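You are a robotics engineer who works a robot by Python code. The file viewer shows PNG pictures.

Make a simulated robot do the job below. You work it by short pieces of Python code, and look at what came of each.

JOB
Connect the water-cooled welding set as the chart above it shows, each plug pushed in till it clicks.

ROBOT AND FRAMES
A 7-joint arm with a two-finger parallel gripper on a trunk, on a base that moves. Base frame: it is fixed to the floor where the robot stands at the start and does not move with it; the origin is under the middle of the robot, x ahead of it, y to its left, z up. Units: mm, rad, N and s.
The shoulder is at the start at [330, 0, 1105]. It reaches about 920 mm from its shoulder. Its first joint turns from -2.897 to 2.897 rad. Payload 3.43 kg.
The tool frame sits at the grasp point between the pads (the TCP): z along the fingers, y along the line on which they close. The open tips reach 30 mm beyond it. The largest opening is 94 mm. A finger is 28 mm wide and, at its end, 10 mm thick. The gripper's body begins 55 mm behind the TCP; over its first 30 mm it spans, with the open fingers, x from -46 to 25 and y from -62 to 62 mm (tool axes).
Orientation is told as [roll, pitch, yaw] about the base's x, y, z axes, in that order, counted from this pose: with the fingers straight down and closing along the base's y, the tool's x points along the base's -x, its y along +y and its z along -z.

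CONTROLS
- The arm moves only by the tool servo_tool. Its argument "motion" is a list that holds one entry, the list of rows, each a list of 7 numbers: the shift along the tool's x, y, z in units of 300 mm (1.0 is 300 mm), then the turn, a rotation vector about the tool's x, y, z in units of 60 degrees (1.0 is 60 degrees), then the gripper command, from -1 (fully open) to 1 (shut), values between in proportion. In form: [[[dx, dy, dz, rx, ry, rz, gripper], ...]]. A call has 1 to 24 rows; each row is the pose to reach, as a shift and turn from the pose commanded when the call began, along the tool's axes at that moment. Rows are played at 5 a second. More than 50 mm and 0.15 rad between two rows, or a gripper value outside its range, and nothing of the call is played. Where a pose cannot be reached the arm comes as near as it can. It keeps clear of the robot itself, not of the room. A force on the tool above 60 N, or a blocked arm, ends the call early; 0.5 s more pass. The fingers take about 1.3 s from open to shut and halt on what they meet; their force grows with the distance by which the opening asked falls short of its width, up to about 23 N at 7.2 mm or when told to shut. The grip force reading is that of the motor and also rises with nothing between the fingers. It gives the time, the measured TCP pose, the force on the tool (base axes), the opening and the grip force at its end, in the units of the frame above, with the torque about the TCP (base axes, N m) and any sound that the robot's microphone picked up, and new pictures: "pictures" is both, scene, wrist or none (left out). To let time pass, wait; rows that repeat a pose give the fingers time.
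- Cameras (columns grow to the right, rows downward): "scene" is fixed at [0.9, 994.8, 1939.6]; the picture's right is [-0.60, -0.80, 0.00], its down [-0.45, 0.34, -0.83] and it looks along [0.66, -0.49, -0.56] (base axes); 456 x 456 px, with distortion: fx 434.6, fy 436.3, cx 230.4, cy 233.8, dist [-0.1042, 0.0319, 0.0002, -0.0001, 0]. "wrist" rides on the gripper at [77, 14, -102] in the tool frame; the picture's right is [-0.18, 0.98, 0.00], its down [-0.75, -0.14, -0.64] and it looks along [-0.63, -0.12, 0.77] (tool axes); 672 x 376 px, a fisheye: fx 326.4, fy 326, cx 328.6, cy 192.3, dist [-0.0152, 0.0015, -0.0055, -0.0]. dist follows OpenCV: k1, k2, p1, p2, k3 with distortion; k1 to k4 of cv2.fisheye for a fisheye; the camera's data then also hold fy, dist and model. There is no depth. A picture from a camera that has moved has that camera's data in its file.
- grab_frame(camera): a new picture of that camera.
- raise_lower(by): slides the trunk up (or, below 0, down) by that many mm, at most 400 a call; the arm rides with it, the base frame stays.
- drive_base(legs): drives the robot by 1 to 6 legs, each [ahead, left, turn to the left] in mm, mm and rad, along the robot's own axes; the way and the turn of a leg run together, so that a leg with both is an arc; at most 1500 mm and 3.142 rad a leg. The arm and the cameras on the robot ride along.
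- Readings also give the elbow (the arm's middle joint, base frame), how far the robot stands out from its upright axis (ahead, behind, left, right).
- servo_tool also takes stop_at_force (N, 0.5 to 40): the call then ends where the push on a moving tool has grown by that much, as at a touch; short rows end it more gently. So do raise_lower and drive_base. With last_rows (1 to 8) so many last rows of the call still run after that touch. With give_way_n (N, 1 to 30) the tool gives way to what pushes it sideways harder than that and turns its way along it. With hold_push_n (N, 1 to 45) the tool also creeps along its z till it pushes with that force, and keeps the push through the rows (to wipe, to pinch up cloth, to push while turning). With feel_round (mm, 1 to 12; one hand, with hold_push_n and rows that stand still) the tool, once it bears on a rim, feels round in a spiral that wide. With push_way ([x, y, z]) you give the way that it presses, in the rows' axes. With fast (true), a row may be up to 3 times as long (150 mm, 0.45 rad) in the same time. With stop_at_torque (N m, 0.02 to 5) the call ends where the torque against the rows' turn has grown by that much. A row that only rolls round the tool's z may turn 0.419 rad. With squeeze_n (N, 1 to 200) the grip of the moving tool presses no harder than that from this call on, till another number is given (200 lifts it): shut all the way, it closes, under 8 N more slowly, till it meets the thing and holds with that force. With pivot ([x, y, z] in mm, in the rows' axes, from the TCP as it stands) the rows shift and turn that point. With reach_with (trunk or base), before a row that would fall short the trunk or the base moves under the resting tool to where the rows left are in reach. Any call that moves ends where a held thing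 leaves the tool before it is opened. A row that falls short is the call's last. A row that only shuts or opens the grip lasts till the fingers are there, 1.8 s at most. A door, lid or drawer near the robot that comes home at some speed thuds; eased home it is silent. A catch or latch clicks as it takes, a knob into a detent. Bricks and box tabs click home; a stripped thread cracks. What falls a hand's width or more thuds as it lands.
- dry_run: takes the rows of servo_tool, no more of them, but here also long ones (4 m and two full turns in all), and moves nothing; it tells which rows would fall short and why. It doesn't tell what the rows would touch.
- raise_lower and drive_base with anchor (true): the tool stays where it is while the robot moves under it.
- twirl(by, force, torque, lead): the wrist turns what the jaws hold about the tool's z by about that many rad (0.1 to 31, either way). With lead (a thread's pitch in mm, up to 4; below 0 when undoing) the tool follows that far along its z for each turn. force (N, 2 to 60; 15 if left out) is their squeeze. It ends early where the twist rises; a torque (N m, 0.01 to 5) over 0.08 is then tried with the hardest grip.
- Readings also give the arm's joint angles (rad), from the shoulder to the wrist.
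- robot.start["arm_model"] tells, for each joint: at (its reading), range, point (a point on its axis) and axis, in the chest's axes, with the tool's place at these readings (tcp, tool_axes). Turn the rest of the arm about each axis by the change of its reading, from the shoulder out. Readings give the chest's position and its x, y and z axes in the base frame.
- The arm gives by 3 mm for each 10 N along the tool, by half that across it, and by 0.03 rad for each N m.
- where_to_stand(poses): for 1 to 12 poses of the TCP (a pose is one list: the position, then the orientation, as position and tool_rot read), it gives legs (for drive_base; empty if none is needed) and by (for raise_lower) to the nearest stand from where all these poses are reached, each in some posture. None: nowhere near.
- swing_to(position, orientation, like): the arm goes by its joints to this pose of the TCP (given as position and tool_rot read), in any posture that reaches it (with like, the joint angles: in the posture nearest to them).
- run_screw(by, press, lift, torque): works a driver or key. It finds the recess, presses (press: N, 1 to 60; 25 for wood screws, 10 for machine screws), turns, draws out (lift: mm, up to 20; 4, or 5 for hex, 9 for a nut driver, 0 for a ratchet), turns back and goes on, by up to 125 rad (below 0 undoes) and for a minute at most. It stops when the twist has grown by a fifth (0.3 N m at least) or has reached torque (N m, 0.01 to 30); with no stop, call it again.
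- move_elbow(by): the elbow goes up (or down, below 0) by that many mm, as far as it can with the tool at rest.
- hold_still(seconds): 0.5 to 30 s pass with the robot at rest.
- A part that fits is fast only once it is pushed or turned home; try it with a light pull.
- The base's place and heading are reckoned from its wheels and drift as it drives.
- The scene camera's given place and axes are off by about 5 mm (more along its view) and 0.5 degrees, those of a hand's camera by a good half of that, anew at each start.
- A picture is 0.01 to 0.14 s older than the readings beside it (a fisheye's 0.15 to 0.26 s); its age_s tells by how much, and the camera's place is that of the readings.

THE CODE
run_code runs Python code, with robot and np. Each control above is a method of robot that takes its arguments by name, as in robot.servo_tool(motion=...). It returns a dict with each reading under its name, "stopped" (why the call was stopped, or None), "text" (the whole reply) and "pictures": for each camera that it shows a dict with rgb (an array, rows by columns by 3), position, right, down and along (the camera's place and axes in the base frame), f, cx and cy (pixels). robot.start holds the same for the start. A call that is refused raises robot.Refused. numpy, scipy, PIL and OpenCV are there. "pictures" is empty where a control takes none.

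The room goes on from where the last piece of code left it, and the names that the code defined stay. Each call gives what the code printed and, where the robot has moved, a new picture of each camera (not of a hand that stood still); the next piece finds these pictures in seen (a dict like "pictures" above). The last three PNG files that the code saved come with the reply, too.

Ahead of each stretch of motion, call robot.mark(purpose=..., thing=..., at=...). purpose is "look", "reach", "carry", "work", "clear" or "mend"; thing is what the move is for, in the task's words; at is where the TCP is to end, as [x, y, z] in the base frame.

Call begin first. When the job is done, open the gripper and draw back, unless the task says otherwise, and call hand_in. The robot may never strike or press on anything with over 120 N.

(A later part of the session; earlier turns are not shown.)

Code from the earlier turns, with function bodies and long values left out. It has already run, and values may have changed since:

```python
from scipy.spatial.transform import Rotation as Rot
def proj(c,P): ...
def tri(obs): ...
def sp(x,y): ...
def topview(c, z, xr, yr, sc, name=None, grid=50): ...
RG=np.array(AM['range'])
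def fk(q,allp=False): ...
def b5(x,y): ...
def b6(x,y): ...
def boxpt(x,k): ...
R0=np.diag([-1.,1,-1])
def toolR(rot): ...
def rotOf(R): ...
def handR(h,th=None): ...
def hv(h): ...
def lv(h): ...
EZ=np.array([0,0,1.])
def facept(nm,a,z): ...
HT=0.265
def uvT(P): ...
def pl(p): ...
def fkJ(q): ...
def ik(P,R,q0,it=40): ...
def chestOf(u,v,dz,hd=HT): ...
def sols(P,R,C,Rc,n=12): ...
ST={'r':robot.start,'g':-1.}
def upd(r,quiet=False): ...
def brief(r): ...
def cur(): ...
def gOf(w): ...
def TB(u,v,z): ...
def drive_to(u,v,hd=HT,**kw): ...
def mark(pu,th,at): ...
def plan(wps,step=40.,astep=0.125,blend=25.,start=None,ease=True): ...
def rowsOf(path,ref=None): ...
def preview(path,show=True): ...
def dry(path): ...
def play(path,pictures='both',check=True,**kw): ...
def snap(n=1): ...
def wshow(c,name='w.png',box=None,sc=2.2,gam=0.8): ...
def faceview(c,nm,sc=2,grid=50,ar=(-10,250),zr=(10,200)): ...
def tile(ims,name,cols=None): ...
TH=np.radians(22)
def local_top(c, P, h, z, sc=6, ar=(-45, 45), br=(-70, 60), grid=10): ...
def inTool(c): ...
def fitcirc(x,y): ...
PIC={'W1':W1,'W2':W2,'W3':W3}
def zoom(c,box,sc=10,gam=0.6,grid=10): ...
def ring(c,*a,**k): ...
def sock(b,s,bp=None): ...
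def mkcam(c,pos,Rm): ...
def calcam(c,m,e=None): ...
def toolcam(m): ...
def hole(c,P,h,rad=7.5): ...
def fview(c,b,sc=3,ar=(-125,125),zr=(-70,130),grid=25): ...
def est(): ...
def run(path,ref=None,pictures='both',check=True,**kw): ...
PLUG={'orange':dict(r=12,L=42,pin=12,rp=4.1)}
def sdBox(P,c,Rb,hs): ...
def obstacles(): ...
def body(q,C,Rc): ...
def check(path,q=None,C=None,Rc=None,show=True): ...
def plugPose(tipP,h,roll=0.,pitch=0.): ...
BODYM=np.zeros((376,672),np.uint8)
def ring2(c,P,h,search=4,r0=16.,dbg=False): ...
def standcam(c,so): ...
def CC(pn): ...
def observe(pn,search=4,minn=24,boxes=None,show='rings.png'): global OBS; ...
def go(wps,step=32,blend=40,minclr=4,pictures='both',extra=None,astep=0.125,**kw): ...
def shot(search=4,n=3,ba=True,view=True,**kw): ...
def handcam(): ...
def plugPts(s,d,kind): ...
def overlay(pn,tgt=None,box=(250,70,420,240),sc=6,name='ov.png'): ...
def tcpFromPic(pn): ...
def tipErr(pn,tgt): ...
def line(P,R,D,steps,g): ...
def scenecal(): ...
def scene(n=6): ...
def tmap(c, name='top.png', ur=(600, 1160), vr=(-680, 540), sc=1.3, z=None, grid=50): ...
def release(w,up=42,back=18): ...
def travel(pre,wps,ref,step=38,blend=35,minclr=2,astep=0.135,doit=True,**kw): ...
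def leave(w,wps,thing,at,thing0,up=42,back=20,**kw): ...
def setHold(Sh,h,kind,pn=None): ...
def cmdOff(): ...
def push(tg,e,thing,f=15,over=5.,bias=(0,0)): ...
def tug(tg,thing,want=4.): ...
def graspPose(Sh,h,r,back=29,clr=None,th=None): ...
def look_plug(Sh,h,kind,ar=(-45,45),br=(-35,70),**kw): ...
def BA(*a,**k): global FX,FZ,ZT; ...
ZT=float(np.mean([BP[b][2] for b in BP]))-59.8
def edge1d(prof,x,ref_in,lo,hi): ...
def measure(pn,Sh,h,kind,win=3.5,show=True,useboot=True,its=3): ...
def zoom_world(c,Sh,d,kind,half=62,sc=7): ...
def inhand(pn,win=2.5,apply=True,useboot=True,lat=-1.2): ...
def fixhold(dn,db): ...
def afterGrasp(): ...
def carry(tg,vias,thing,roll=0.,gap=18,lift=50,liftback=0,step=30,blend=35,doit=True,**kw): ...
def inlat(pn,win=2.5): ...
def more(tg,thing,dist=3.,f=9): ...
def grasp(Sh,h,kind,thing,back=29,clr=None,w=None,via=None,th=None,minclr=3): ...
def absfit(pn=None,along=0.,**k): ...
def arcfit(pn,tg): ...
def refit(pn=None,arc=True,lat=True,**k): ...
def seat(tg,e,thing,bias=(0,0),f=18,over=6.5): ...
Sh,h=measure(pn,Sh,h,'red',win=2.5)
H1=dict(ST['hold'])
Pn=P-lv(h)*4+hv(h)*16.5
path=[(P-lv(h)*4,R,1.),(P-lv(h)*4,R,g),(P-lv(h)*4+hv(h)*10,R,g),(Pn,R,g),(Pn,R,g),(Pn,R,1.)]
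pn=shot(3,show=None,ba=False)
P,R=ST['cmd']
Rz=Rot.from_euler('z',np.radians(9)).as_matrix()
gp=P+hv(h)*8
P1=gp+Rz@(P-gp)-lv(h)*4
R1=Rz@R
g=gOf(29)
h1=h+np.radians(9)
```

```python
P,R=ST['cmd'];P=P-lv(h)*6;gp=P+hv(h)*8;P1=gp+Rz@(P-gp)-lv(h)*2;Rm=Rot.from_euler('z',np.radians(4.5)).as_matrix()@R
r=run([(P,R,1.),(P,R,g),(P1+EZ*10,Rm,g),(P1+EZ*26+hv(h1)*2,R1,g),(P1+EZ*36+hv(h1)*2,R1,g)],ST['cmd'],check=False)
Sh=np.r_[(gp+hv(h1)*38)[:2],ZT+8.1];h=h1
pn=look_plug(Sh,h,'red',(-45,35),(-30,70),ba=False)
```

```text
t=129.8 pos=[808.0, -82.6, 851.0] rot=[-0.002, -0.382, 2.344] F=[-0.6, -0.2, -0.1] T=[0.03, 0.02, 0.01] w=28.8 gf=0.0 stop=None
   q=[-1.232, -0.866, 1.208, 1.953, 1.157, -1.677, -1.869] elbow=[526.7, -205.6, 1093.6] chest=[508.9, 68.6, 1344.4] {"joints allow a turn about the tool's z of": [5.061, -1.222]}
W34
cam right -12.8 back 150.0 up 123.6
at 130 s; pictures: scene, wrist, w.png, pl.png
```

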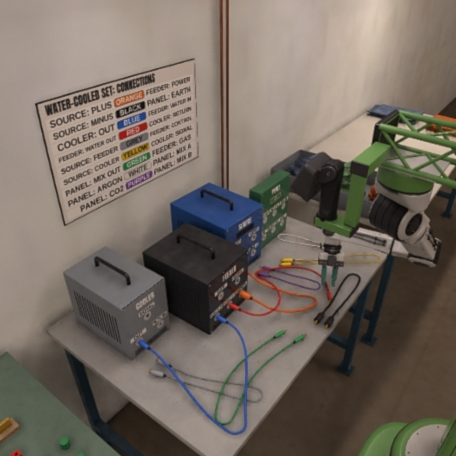

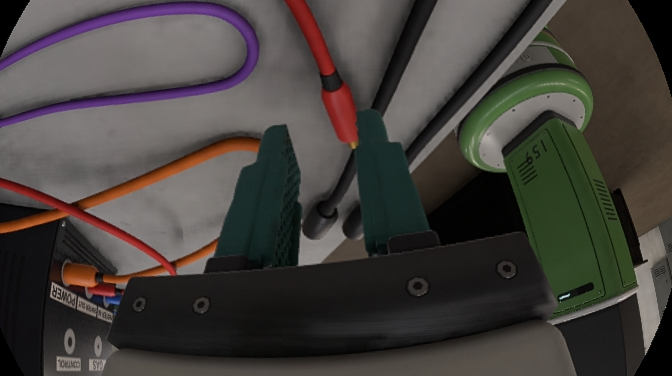

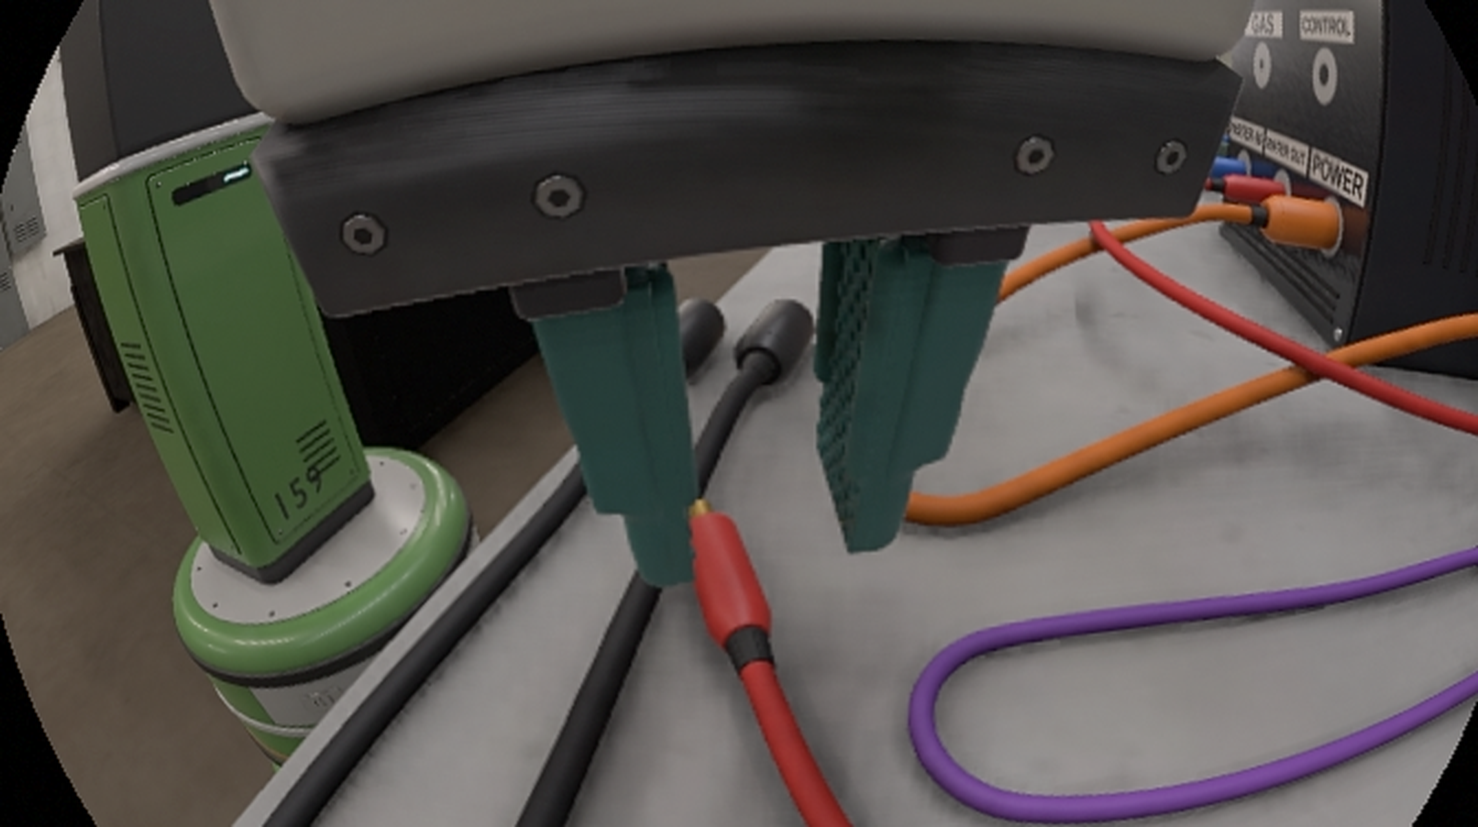

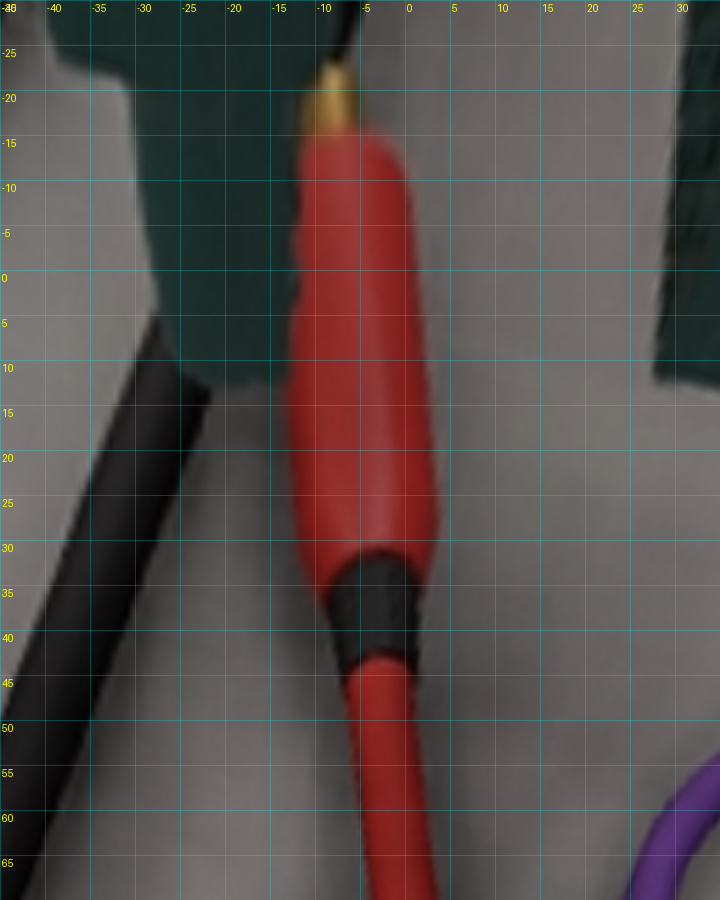

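```python
import inspect
Sh2=Sh+lv(h)*7.7+hv(h)*6; h2=h+np.radians(5.5)
Sh3,h3=measure('W34',Sh2,h2,'red',win=2.5)
print(Sh2,Sh3,np.degrees(h2-HT),np.degrees(h3-HT))
```

```text
width 15.04 nose 0.4 boot -0.4 pin 0.1; at u,v [ 724.73 -252.84] heading 122.3
[764.63 -55.19 790.53] [765.66 -54.2  790.53] 124.73131125542446 122.25114362505191
at 130 s; pictures: pl.png
```

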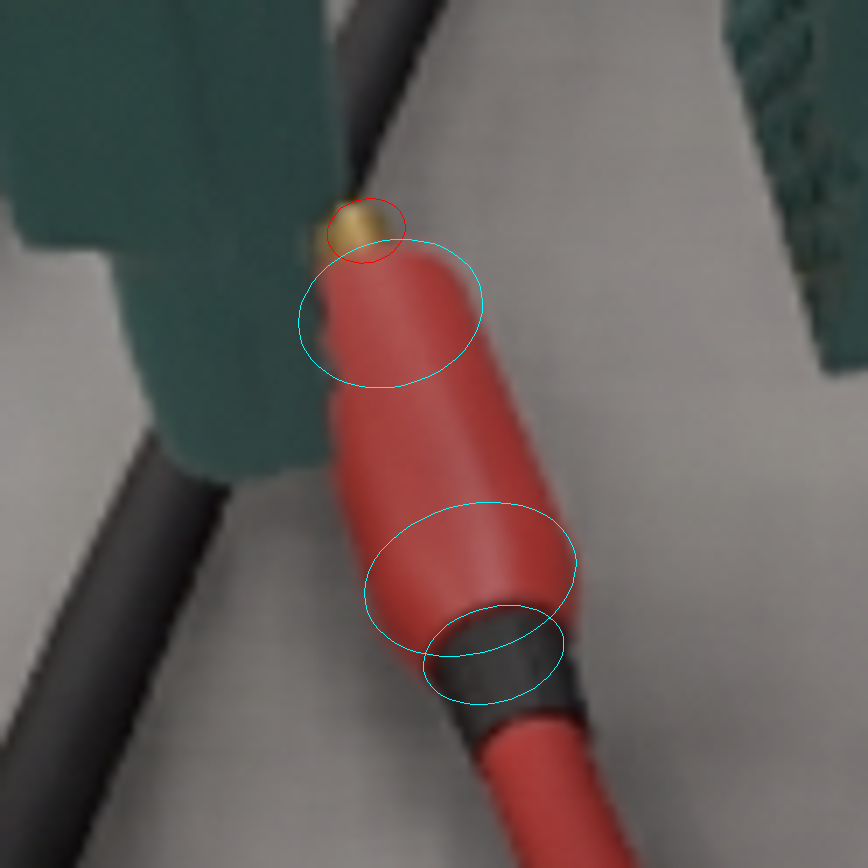

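```python
im=zoom_world(CC('W34'),Sh2,hv(h2),'red');im.save('pl.png')
tile([local_top(CC('W34'),Sh2,h2,ZT+8.1,9,(-45,45),(-35,70),5)],'pl2.png')
```

```text
at 130 s; pictures: pl.png, pl2.png
```

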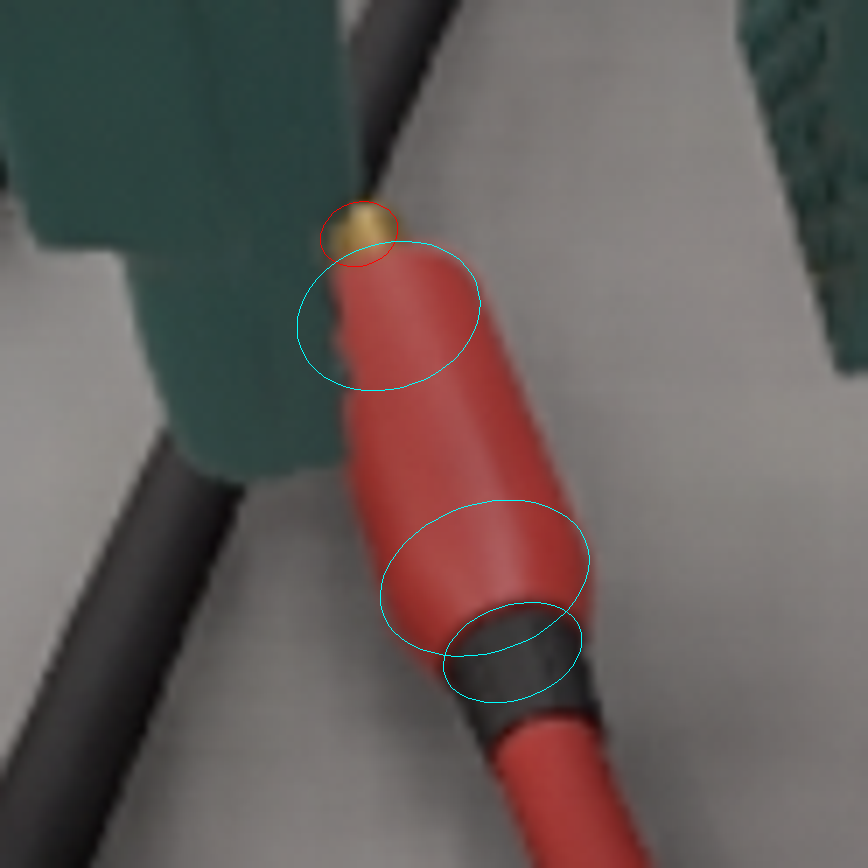

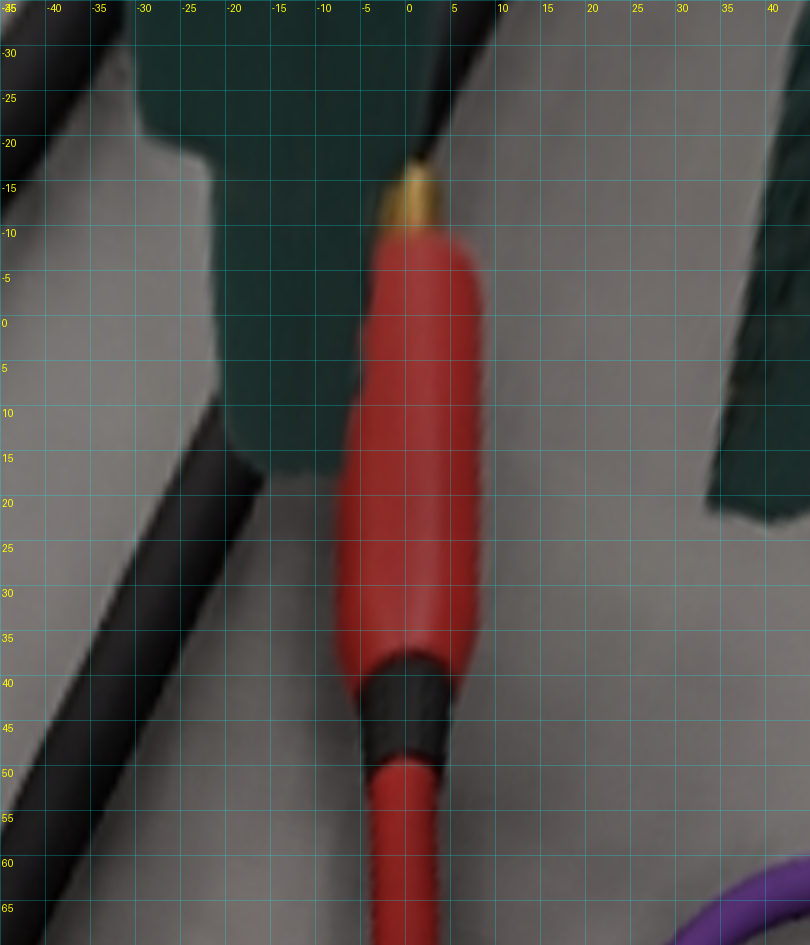

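```python
Sh,h=Sh2,h2
r=grasp(Sh,h,'red','red plug (second end)',back=30.5,w=21,via=[EZ*16])
print(r['text'])
```

```text
true-cmd [-0.35  1.05 -0.98]
rows 5 end q [-1.22 -0.85  1.1   1.91  1.09 -1.62 -1.96] margin 0.29 (j2 row 0) elbow [ 522. -201. 1086.] 
   {}
t=131.6 pos=[788.6, -76.5, 815.3] rot=[-0.001, -0.384, 2.441] F=[0.1, 0.5, 0.1] T=[-0.01, 0.04, -0.01] w=14.8 gf=23.0 stop=None
   q=[-1.215, -0.852, 1.105, 1.915, 1.096, -1.621, -1.967] elbow=[523.3, -199.7, 1089.3] chest=[508.8, 68.6, 1344.4] {"joints allow a turn about the tool's z of": [5.236, -1.047]}
W35
in-hand [-19.99   0.79  34.7 ] [-0.93  0.    0.37]
in-hand: nose +0.11 boot -0.97
time_s: 131.6
position: [788.6, -76.5, 815.3]
tool_rot: [-0.001, -0.384, 2.441]
contact_force: [0.1, 0.5, 0.1]
ft_torque: [-0.01, 0.04, -0.01]
grip_width: 14.8
finger_force: 23.0
joint angles: [-1.215, -0.852, 1.105, 1.915, 1.096, -1.621, -1.967]
elbow: [523.3, -199.7, 1089.3]
joints allow a turn about the tool's z of: [5.236, -1.047]
trunk travel left (down, up): [-540.0, 70.0]
robot x, y, heading: [190.5, -18.3, 0.278]
stands out: [651.0, 450.0, 290.0, 344.0]
chest position: [508.8, 68.6, 1344.4]
chest axes: [[0.9626, 0.2708, -0.0001], [-0.2708, 0.9626, 0.0001], [0.0001, 0.0, 1.0]]
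at 132 s; pictures: scene, wrist, ov.png
```

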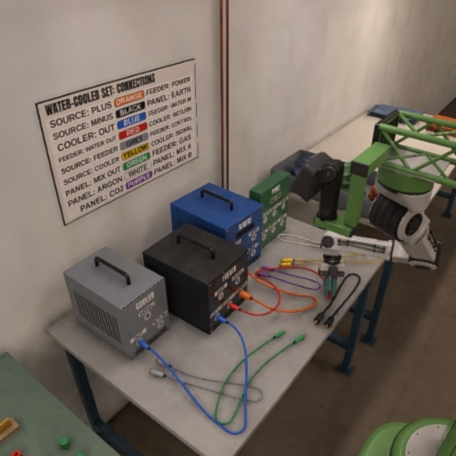

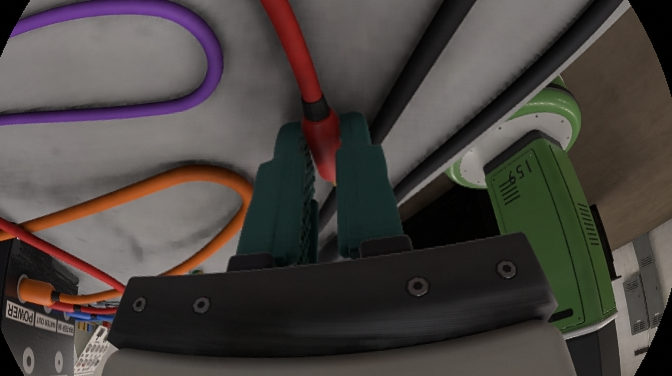

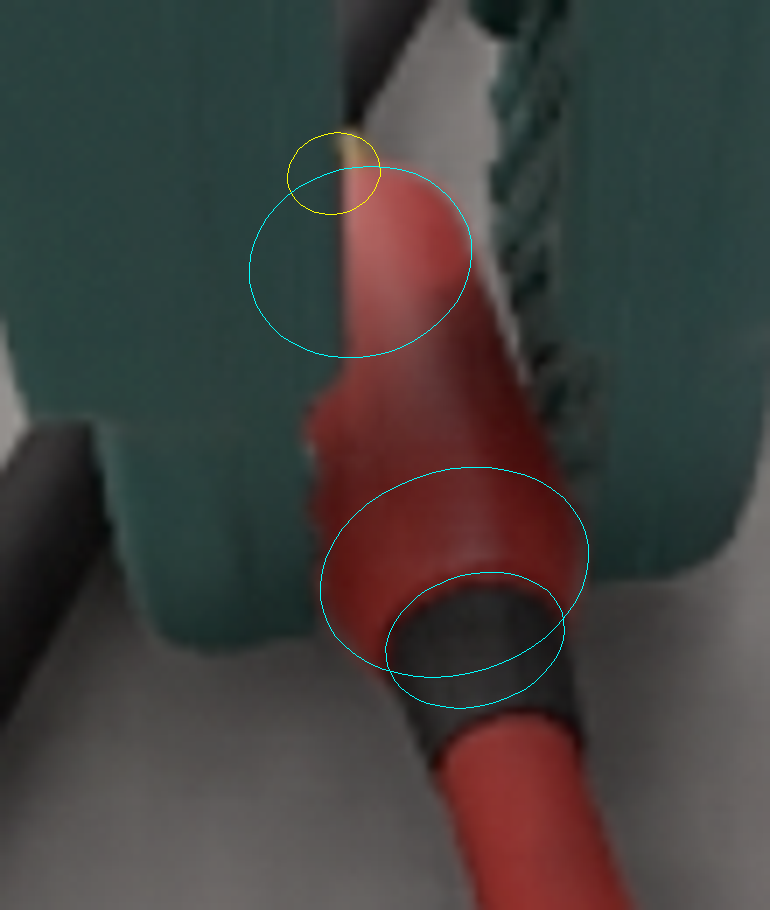

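```python
c=scene();tmap(c,'top.png',sc=1.1)
tg=('cooler','RETURN');roll=0.3
def viaR(u,v,zab,hd,roll=0.):
    P,R=plugPose(TB(u,v,ZT+zab),HT+np.radians(hd),roll);return (P,R,None)
vias=[viaR(735,-170,125,110),viaR(760,30,150,70,0.1),viaR(810,200,150,25,0.25),viaR(930,268,110,3,0.3)]
carry(tg,vias,'red plug (second end)',roll,lift=70,doit=False)
print(sock(*tg),uvT(sock(*tg)))
```

```text
own IK fails at row 10 [735.87 144.14 952.1 ] [-1.08 -0.64  0.93  2.55  0.93 -1.83 -0.76]
would fall short: row 10, 11, 12, 13 (row 10: joint 4, 6 at its end (1 is at the shoulder); short by 59.0 mm and 0.209 rad; another posture of the arm reaches the last pose; with reach_with the robot looks for a place from which the rows are in reach)
[992.42 556.02 842.24] [1103.41  276.69]
at 132 s; pictures: scene, wrist, top.png
```

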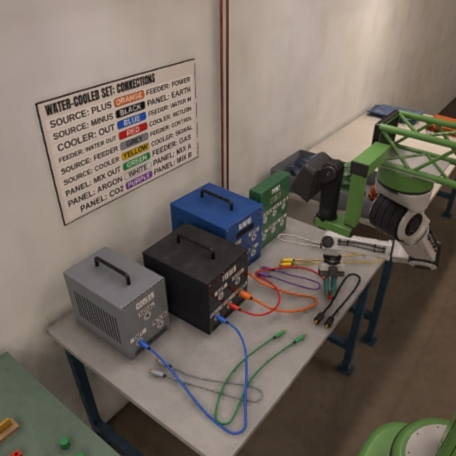

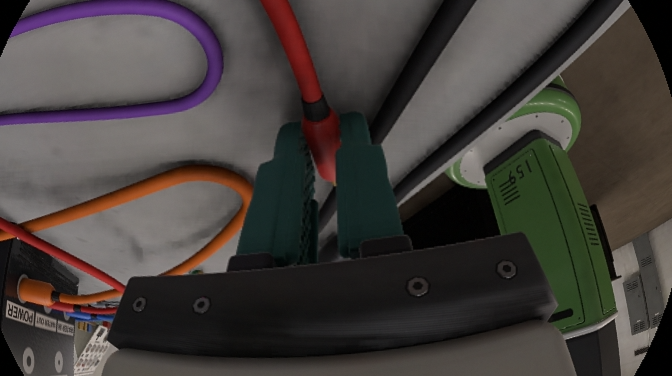

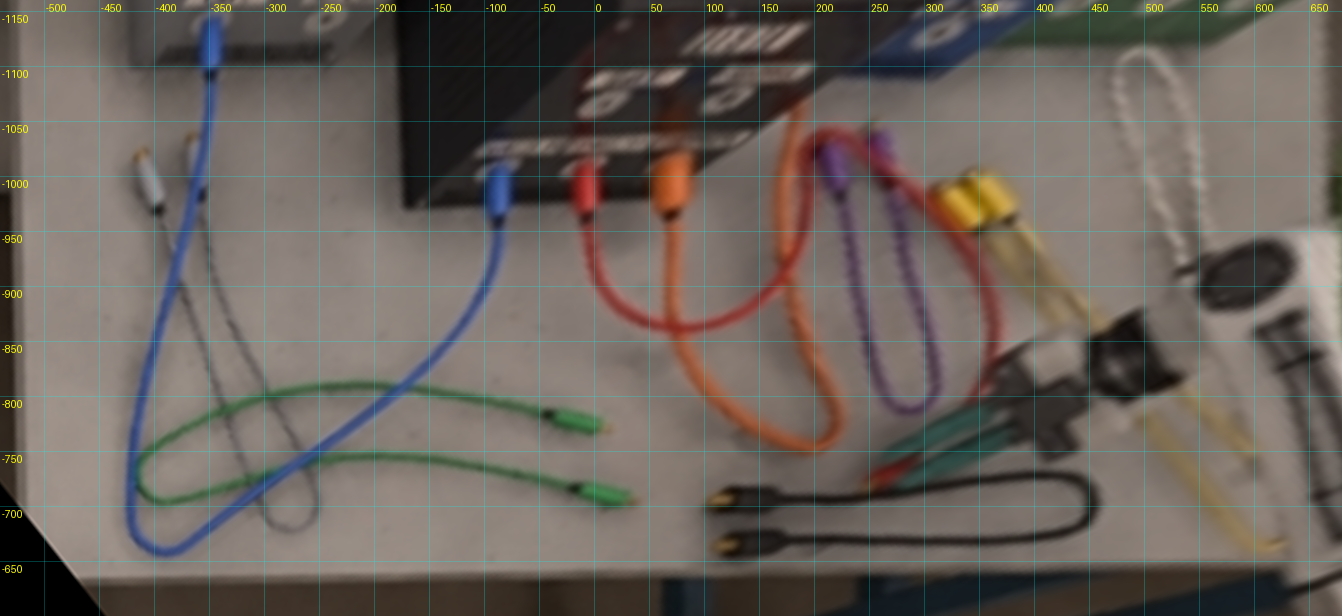

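```python
for vias in ([viaR(790,-180,115,110),viaR(850,0,125,80,0.0),viaR(860,170,130,45,0.15),viaR(930,262,110,8,0.3)],
             [viaR(790,-180,110,112),viaR(840,0,115,90,-0.1),viaR(850,180,125,55,0.1),viaR(935,265,105,10,0.3)]):
    carry(tg,vias,'red plug (second end)',roll,lift=60,doit=False)
```

```text
rows 30 end q [-0.99  0.7   0.75  1.06 -0.31 -1.15  0.37] margin 0.21 (j6 row 15) elbow [ 611.  309. 1078.] 
   {'fore': '56 feeder @29', 'wrist': '-3 feeder @29', 'hand': '2 feeder @29', 'rail': '5 feeder @25', 'cam': '51 feeder @29'}
every row is in reach
rows 31 end q [-0.99  0.7   0.74  1.06 -0.3  -1.15  0.37] margin 0.20 (j6 row 16) elbow [ 612.  308. 1078.] 
   {'fore': '55 feeder @30', 'wrist': '-3 feeder @30', 'hand': '2 feeder @30', 'rail': '6 feeder @26', 'cam': '51 feeder @30'}
every row is in reach
at 132 s; pictures: scene, wrist
```

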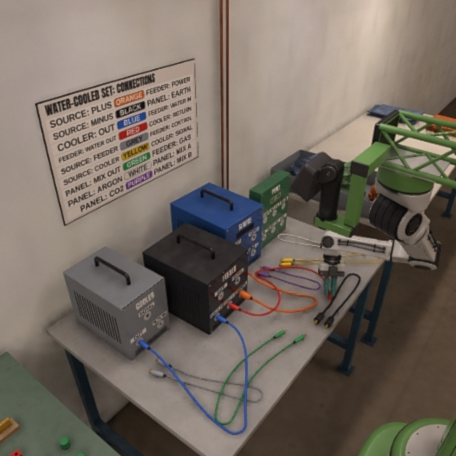

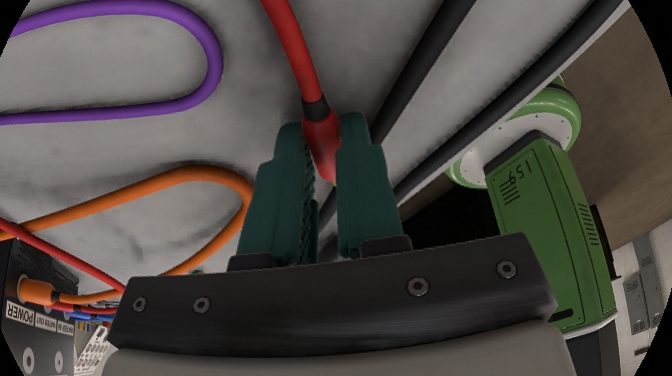

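```python
for roll in (0.15,0.05,-0.05):
    print('roll',roll)
    vias=[viaR(790,-180,115,110),viaR(845,0,125,80,0.0),viaR(850,175,130,45,roll*0.5),viaR(925,270,110,8,roll)]
    carry(tg,vias,'red plug (second end)',roll,lift=60,doit=False)
```

```text
roll 0.15
rows 30 end q [-0.97  0.73  0.66  0.96 -0.45 -1.16  0.46] margin 0.19 (j4 row 13) elbow [ 617.  315. 1087.] 
   {'wrist': '27 feeder @29', 'hand': '27 cooler @29', 'rail': '11 cooler @29', 'cam': '64 feeder @29'}
every row is in reach
roll 0.05
rows 30 end q [-0.96  0.76  0.62  0.87 -0.56 -1.17  0.52] margin 0.18 (j4 row 13) elbow [ 622.  322. 1096.] 
   {'wrist': '47 feeder @29', 'hand': '27 cooler @29', 'rail': '11 cooler @29'}
every row is in reach
roll -0.05
rows 30 end q [-0.94  0.79  0.59  0.76 -0.66 -1.17  0.58] margin 0.18 (j4 row 13) elbow [ 628.  330. 1107.] 
   {'wrist': '65 cooler @29', 'hand': '27 cooler @29', 'rail': '12 cooler @29'}
every row is in reach
at 132 s; pictures: scene, wrist
```

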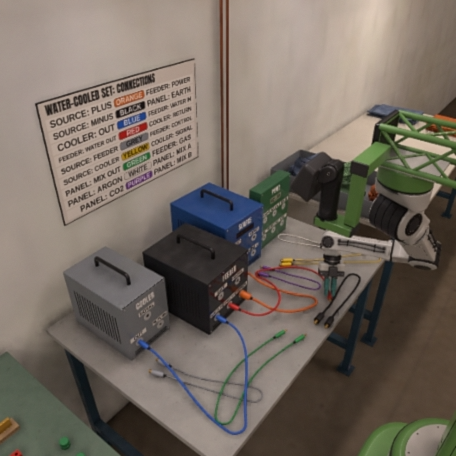

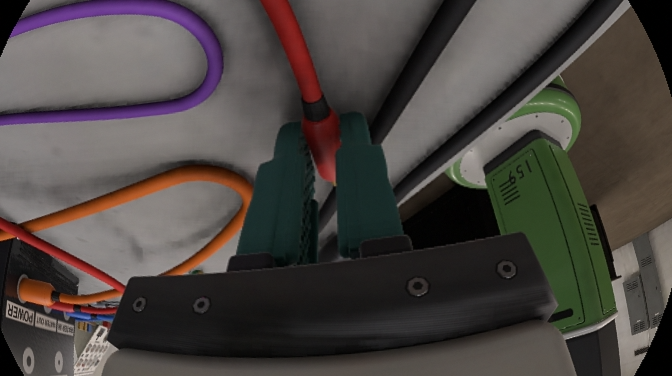

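```python
roll=0.1
vias=[viaR(790,-180,115,110),viaR(845,0,125,80,0.0),viaR(850,175,130,45,roll*0.5),viaR(925,270,110,8,roll)]
e=carry(tg,vias,'red plug (second end)',roll,lift=60)
e=refit()
```

```text
rows 29 end q [-1.06  0.66  0.67  1.07 -0.48 -1.23  0.49] margin 0.19 (j4 row 13) elbow [ 591.  307. 1070.] 
   {'wrist': '38 feeder @28', 'hand': '39 feeder @28', 'rail': '29 feeder @25'}
t=138.4 pos=[933.7, 536.5, 867.2] rot=[0.108, -0.384, 0.248] F=[-0.8, -0.2, -1.0] T=[-0.01, -0.02, 0.0] w=14.8 gf=23.5 stop=None
   q=[-1.075, 0.663, 0.702, 1.086, -0.496, -1.229, 0.482] elbow=[587.4, 308.6, 1069.8] chest=[508.8, 68.8, 1344.7] {"joints allow a turn about the tool's z of": [2.793, -3.84]}
W36
in-hand: nose -0.36 boot -0.70
slip since grasp [-0.77 -0.03]
tip (along,left,up) [-18.25   1.24   0.93] axis err yaw -0.00 pitch 0.24 deg
in-hand: nose -0.36 boot -0.70
tip (along,left,up) [-18.25   1.34  -0.05] axis err yaw 0.10 pitch -0.76 deg
arc: ring seen right -0.88 up -0.97 (n 28, -52..66 deg, rms 0.20)
-> e [-18.25   0.46   0.92]
at 139 s; pictures: scene, wrist, w.png, ov.png
```

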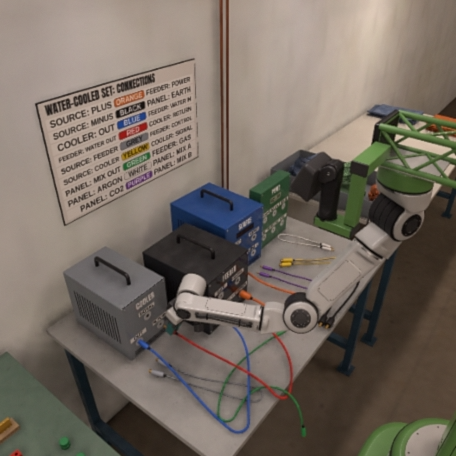

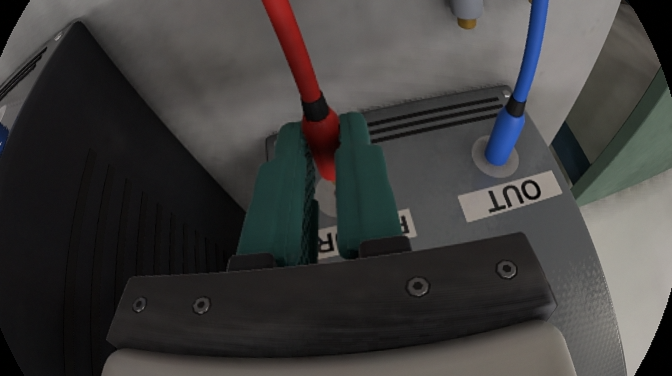

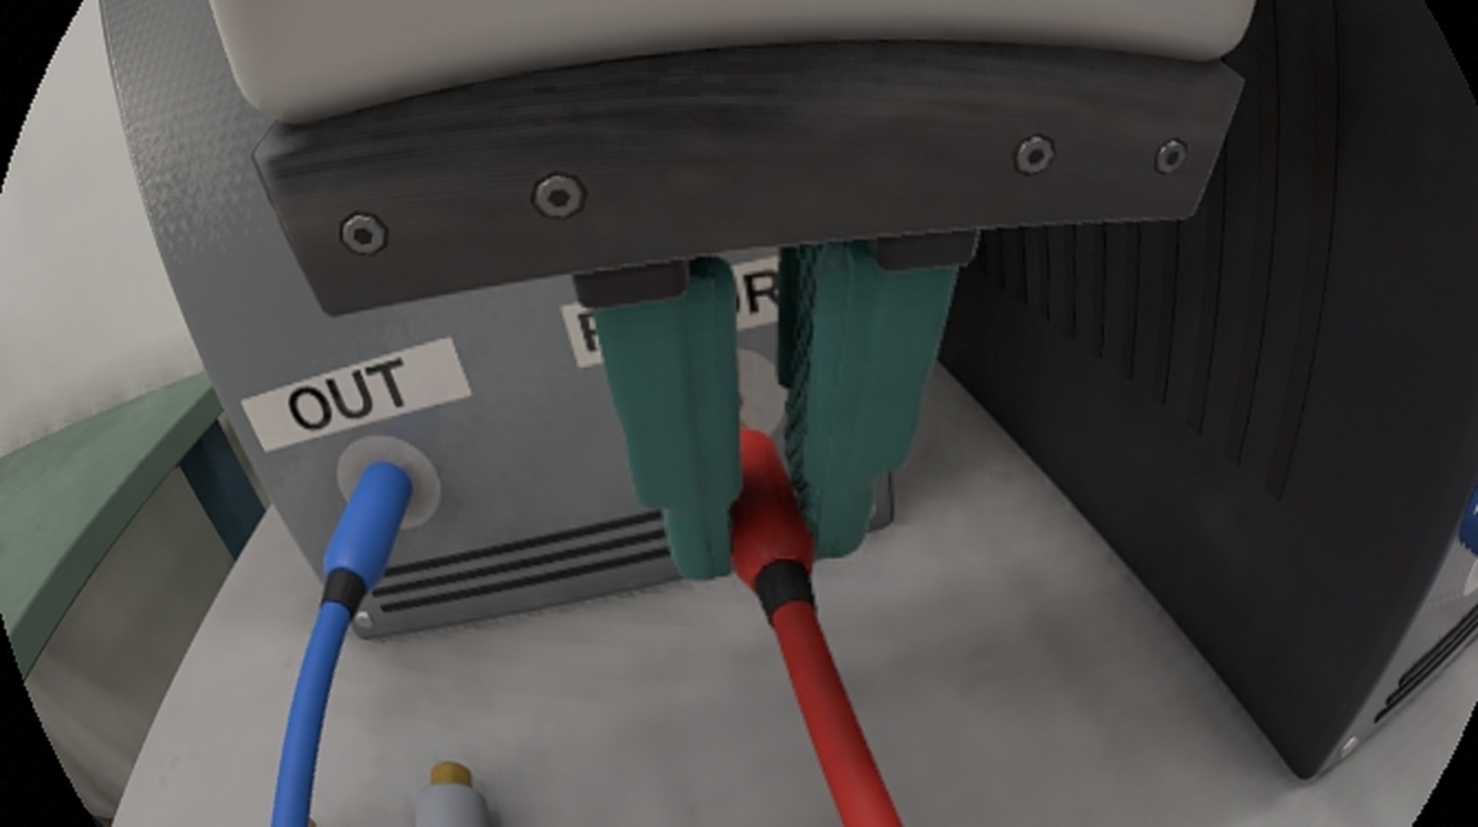

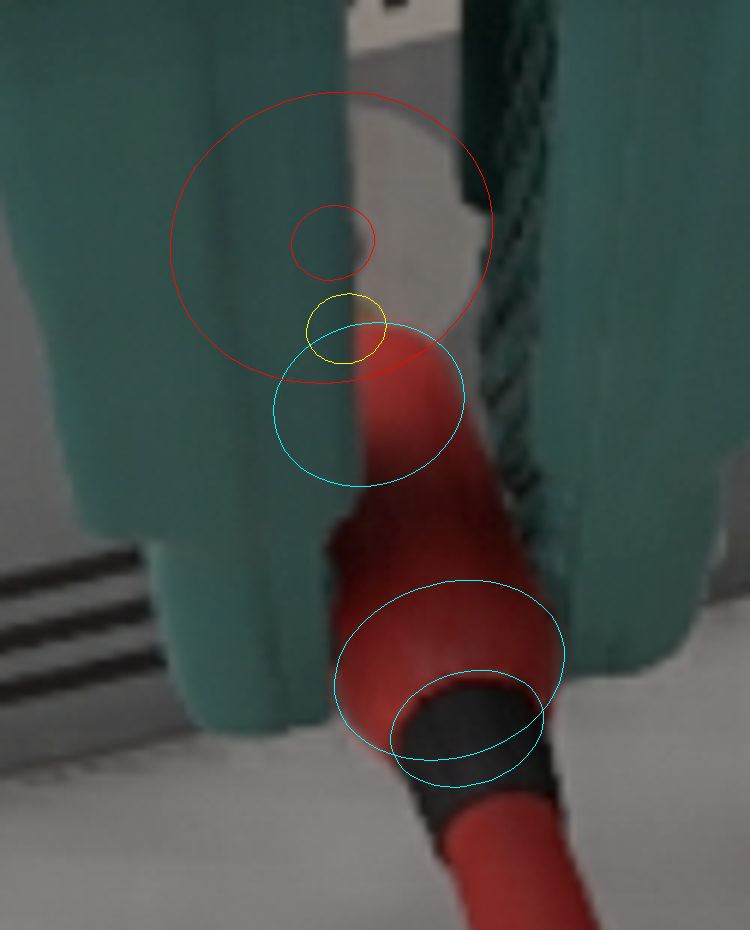

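```python
F=seat(tg,e,'red plug',bias=(0,0))
c=scene();tmap(c,'top.png',ur=(350,1160),sc=1.1)
from PIL import Image
Image.fromarray(c['rgb'].astype(np.uint8)).crop((130,260,370,456)).resize((1200,980),Image.BICUBIC).save('crop.png')
```

```text
t=142.3 pos=[964.3, 544.5, 866.9] rot=[0.107, -0.374, 0.254] F=[-4.1, 1.0, 0.0] T=[0.01, 0.15, 0.0] w=14.8 gf=22.9 stop=stopped in row 13: the force on the tool changed by as much as was asked; the commanded pose now lies on the row's line, as far along as the tool got
   q=[-0.965, 0.747, 0.66, 0.916, -0.508, -1.169, 0.473] elbow=[621.0, 322.5, 1090.3] chest=[508.9, 68.9, 1344.7] {"joints allow a turn about the tool's z of": [2.793, -3.84], 'heard': 'snap', 'stopped in row 13': "the force on the tool changed by as much as was asked; the commanded pose now lies on the row's line, as far along as the tool got"}
depth 13.3 of 12.2; force along -3.6 left 2.1 up 0.0; heard snap
t=142.9 pos=[964.0, 544.4, 866.6] rot=[0.109, -0.385, 0.251] F=[0.8, 5.9, -2.8] T=[0.1, 0.11, 0.17] w=14.8 gf=23.2 stop=None
   q=[-0.972, 0.738, 0.66, 0.93, -0.508, -1.164, 0.476] elbow=[617.4, 318.6, 1091.5] chest=[510.4, 70.5, 1344.7] {"joints allow a turn about the tool's z of": [2.793, -3.84]}
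pull: force along socket 2.5 N, moved -0.3 of 2.7 None
at 143 s; pictures: scene, wrist, top.png, crop.png
```

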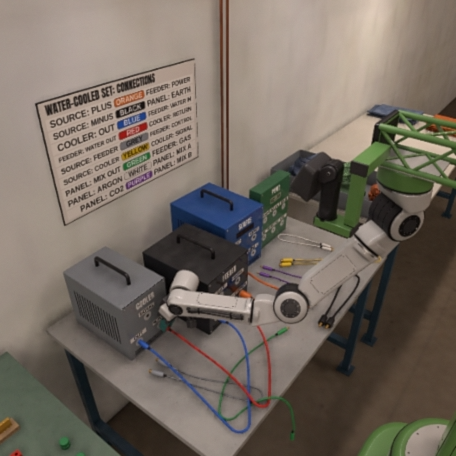

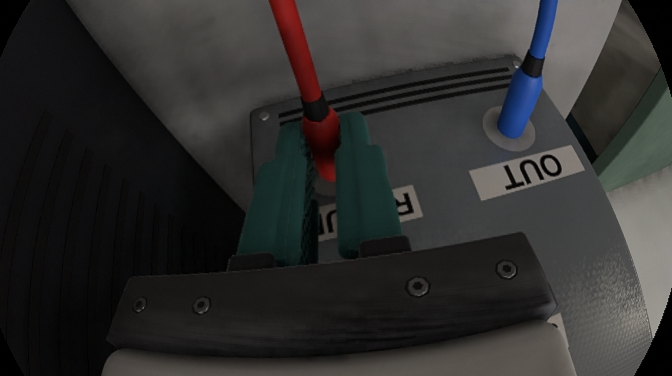

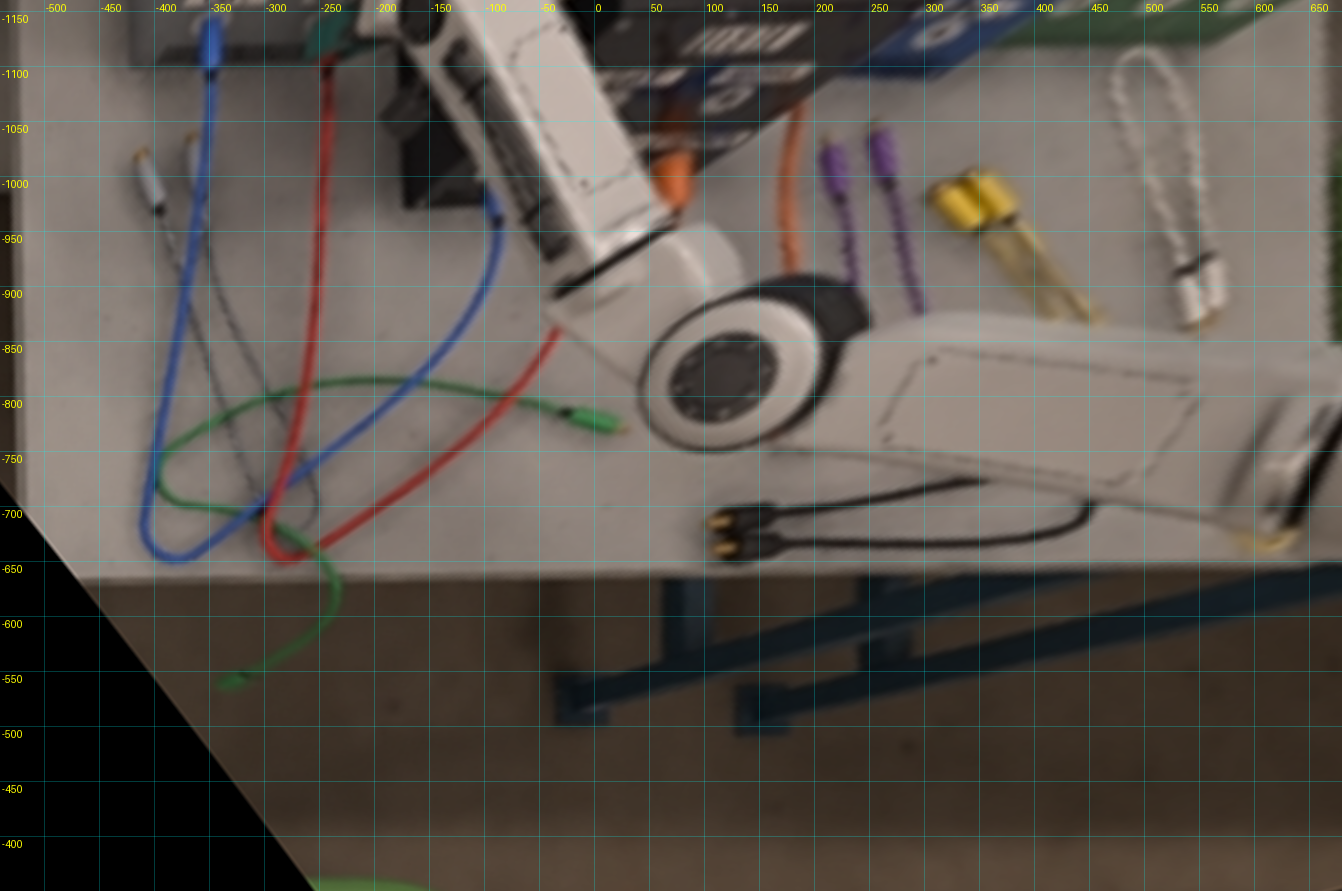

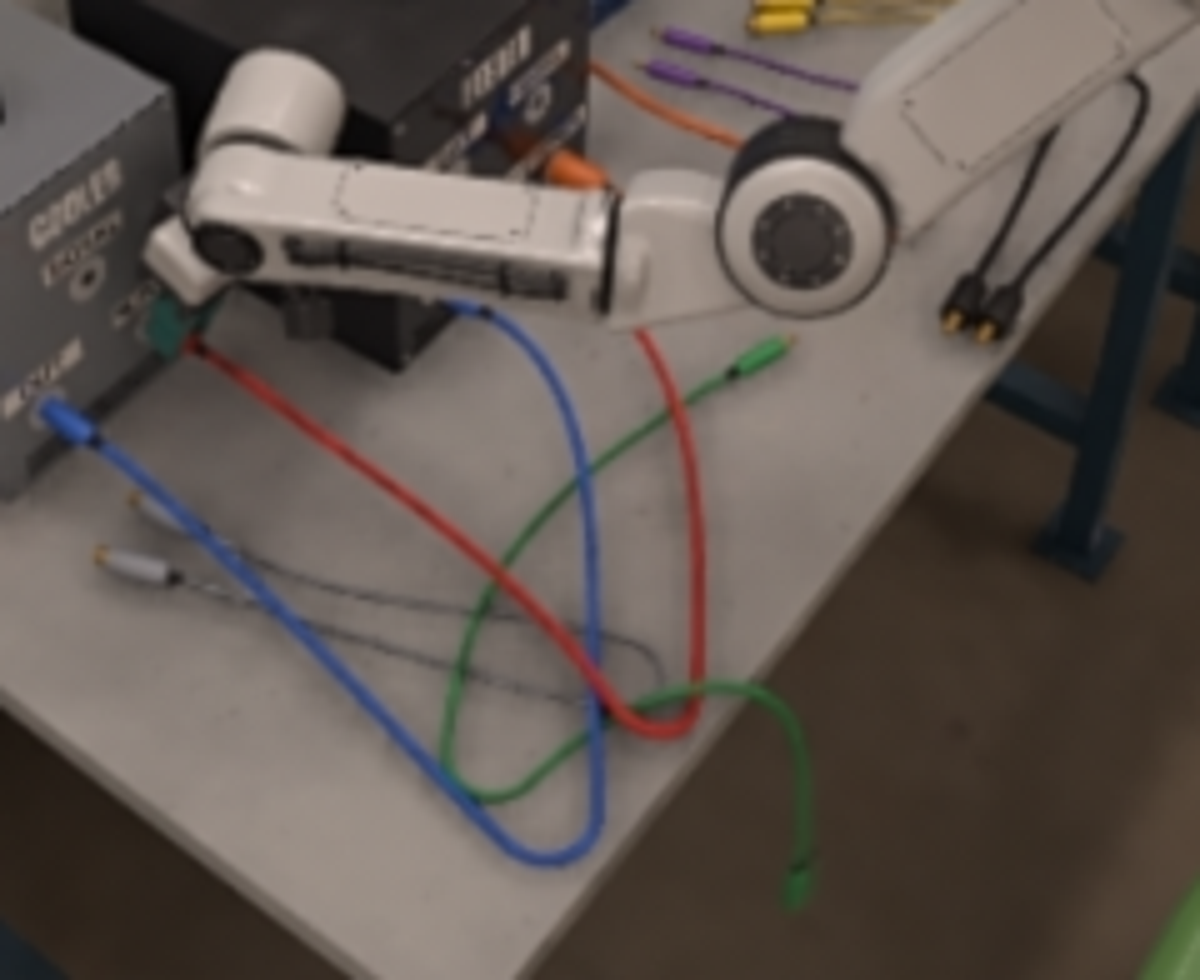

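```python
SC_hang=c
for pn in PIC:
    cc=CC(pn) if pn.startswith('W') else None
    if cc is None: continue
    for nm,(u,v) in dict(g1=(777,18),g2=(712,5)).items():
        P=TB(u,v,ZT+7);d=P-cc['position'];uv=proj(cc,P[None])[0]
        if d@np.array(cc['along'])>0 and 10<uv[0]<662 and 10<uv[1]<366 and not BODYM[int(uv[1]),int(uv[0])]: print(pn,nm,'dist %.0f'%np.linalg.norm(d),uv.round())
print([k for k in PIC if not k.startswith('W')])
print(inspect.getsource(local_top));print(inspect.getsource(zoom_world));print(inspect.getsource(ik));print(RG)
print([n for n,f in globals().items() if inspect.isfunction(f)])
```

```text
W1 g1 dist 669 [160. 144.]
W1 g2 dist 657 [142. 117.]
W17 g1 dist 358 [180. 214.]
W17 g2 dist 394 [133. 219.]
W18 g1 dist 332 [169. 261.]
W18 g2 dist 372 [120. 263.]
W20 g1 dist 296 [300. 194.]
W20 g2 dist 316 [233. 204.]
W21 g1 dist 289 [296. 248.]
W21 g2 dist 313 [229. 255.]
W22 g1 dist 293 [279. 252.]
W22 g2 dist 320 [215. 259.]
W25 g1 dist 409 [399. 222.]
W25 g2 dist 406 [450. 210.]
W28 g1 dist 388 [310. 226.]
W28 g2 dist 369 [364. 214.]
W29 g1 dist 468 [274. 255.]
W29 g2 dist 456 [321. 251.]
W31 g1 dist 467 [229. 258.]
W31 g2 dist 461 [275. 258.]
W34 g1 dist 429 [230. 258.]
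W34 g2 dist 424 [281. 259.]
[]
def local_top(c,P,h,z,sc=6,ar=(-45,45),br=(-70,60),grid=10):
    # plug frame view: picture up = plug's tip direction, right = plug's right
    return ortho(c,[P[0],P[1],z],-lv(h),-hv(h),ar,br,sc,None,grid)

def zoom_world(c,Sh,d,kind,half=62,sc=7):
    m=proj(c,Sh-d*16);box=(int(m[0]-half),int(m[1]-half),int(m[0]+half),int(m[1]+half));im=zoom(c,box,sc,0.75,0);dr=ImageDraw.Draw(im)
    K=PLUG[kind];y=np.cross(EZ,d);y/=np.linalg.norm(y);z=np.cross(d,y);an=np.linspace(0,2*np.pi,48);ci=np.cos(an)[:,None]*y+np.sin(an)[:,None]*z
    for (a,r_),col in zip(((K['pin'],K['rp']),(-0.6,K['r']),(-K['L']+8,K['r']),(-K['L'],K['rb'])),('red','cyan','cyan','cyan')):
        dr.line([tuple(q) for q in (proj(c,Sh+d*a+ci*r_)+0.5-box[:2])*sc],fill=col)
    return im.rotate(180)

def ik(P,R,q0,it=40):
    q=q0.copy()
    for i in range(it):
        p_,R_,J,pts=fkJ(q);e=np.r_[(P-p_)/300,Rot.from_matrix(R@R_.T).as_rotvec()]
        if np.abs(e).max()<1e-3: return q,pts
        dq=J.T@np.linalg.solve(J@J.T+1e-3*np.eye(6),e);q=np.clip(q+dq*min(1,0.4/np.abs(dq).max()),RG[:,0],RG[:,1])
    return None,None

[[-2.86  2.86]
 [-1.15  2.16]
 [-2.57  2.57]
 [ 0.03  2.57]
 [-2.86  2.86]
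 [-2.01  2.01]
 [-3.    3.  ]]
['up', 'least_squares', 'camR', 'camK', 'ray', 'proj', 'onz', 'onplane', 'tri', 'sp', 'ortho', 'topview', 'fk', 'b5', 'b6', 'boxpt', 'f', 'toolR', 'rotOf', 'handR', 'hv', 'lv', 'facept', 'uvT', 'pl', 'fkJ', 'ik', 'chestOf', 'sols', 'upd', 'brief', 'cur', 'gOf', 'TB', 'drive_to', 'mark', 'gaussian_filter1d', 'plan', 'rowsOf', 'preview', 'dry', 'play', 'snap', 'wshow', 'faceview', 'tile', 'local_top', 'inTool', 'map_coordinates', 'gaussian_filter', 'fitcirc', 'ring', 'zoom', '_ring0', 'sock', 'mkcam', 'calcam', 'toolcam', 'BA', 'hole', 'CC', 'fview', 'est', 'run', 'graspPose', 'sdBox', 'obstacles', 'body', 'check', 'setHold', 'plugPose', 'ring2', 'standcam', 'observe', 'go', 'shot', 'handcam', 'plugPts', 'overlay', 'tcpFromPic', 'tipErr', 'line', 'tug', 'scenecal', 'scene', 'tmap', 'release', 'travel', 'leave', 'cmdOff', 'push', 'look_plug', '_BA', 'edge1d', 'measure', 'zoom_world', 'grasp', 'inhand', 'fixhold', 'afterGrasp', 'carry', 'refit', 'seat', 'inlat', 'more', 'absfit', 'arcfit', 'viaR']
at 143 s; pictures: none, as the robot has not moved
```

```python
def frameR(n,u,th=None):
    th=TH if th is None else th
    n=np.array(n,float);n/=np.linalg.norm(n);u=np.array(u,float);u=u-n*(u@n);u/=np.linalg.norm(u)
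    return np.c_[n,np.cross(u,n),u]@Rot.from_euler('y',-th).as_matrix()@R0
def hangPose(Sh,n,az,back=29,dep=22,th=None):
    u=-hv(HT+np.radians(az));n=np.array(n,float);u=u-n*(u@n);u/=np.linalg.norm(u)
    return Sh-n*back+u*dep,frameR(n,u,th)
PLUG['green']=dict(r=7.0,L=42.3,pin=12,rp=2.8,rb=4.7)
ShG=TB(595,208,553)
r=ST['r'];C=np.array(r['chest position']);Rc=np.array(r['chest axes']).T
for az in (35,50,65):
    T,R=hangPose(ShG,-EZ,az);print(az,uvT(T),T[2],rotOf(R))
    ref,pre,w1=release(26)
    Tp=T+EZ*10-hv(HT+np.radians(az))*55
    Rm=(Rot.from_matrix(w1[1])*Rot.from_rotvec(0.5*Rot.from_matrix(w1[1].T@R).as_rotvec())).as_matrix()
    wps=[w1,(TB(900,275,985),w1[1],None),(TB(660,260,940),Rm,None),(Tp+EZ*190,R,None),(Tp,R,None),(T,R,None)]
    path=plan(wps,step=38,astep=0.135,blend=30,start=ref)
    for dz in (0,-100,-200):
        print(' dz',dz,end=' ');check(path,C=C+EZ*dz)
    print(dry(path))
```

```text
35 [576.98 195.38] 582.0 [ 0.    1.19 -2.27]
 dz 0 rows 33 end q [ 0.71 -0.35 -1.33  0.26  0.15  1.04  2.75] margin 0.00 (j7 row 16) elbow [417. 154. 994.] 
   {'wrist': '46 feeder @0', 'hand': '35 cooler @0', 'rail': '19 cooler @0', 'cam': '67 feeder @0'}
 dz -100 own IK fails at row 22 [501.89 337.79 832.47] [-2.86  1.34  2.51  2.49  0.46 -0.68  1.33]
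 dz -200 own IK fails at row 15 [573.38 424.4  939.53] [-2.32  0.96  1.3   2.53 -0.79 -1.76  1.2 ]
would fall short: row 17, 18, 19, 20, 21, 22, 23, 24 (row 17: the arm would meet the robot's body; short by 23.0 mm and 0.14 rad; another posture of the arm reaches the last pose; with reach_with the robot looks for a place from which the rows are in reach)
50 [580.86 191.15] 582.0 [-0.    1.19 -2.  ]
 dz 0 rows 32 end q [ 0.05 -0.32 -0.93  0.59  0.12  0.8   2.82] margin 0.00 (j7 row 17) elbow [411.  79. 986.] 
   {'wrist': '46 feeder @0', 'hand': '35 cooler @0', 'rail': '19 cooler @0', 'cam': '58 bench @31'}
 dz -100 own IK fails at row 17 [548.66 389.76 900.79] [-2.85  0.84  1.97  2.56 -0.28 -1.42  1.56]
 dz -200 own IK fails at row 15 [566.45 418.35 933.54] [-2.27  1.08  1.34  2.54 -0.78 -1.83  1.05]
every row is in reach
65 [585.7  188.06] 582.0 [-0.    1.19 -1.74]
 dz 0 own IK fails at row 18 [537.51 351.71 860.41] [-2.86  0.9   2.49  2.36  0.34 -1.25  1.33]
 dz -100 own IK fails at row 8 [717.95 474.42 969.46] [-1.59  0.64  0.84  2.01 -0.57 -2.01  0.62]
 dz -200 own IK fails at row 14 [567.15 417.7  933.08] [-2.16  1.17  1.35  2.49 -0.83 -1.93  0.85]
every row is in reach
at 145 s; pictures: scene, wrist
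```

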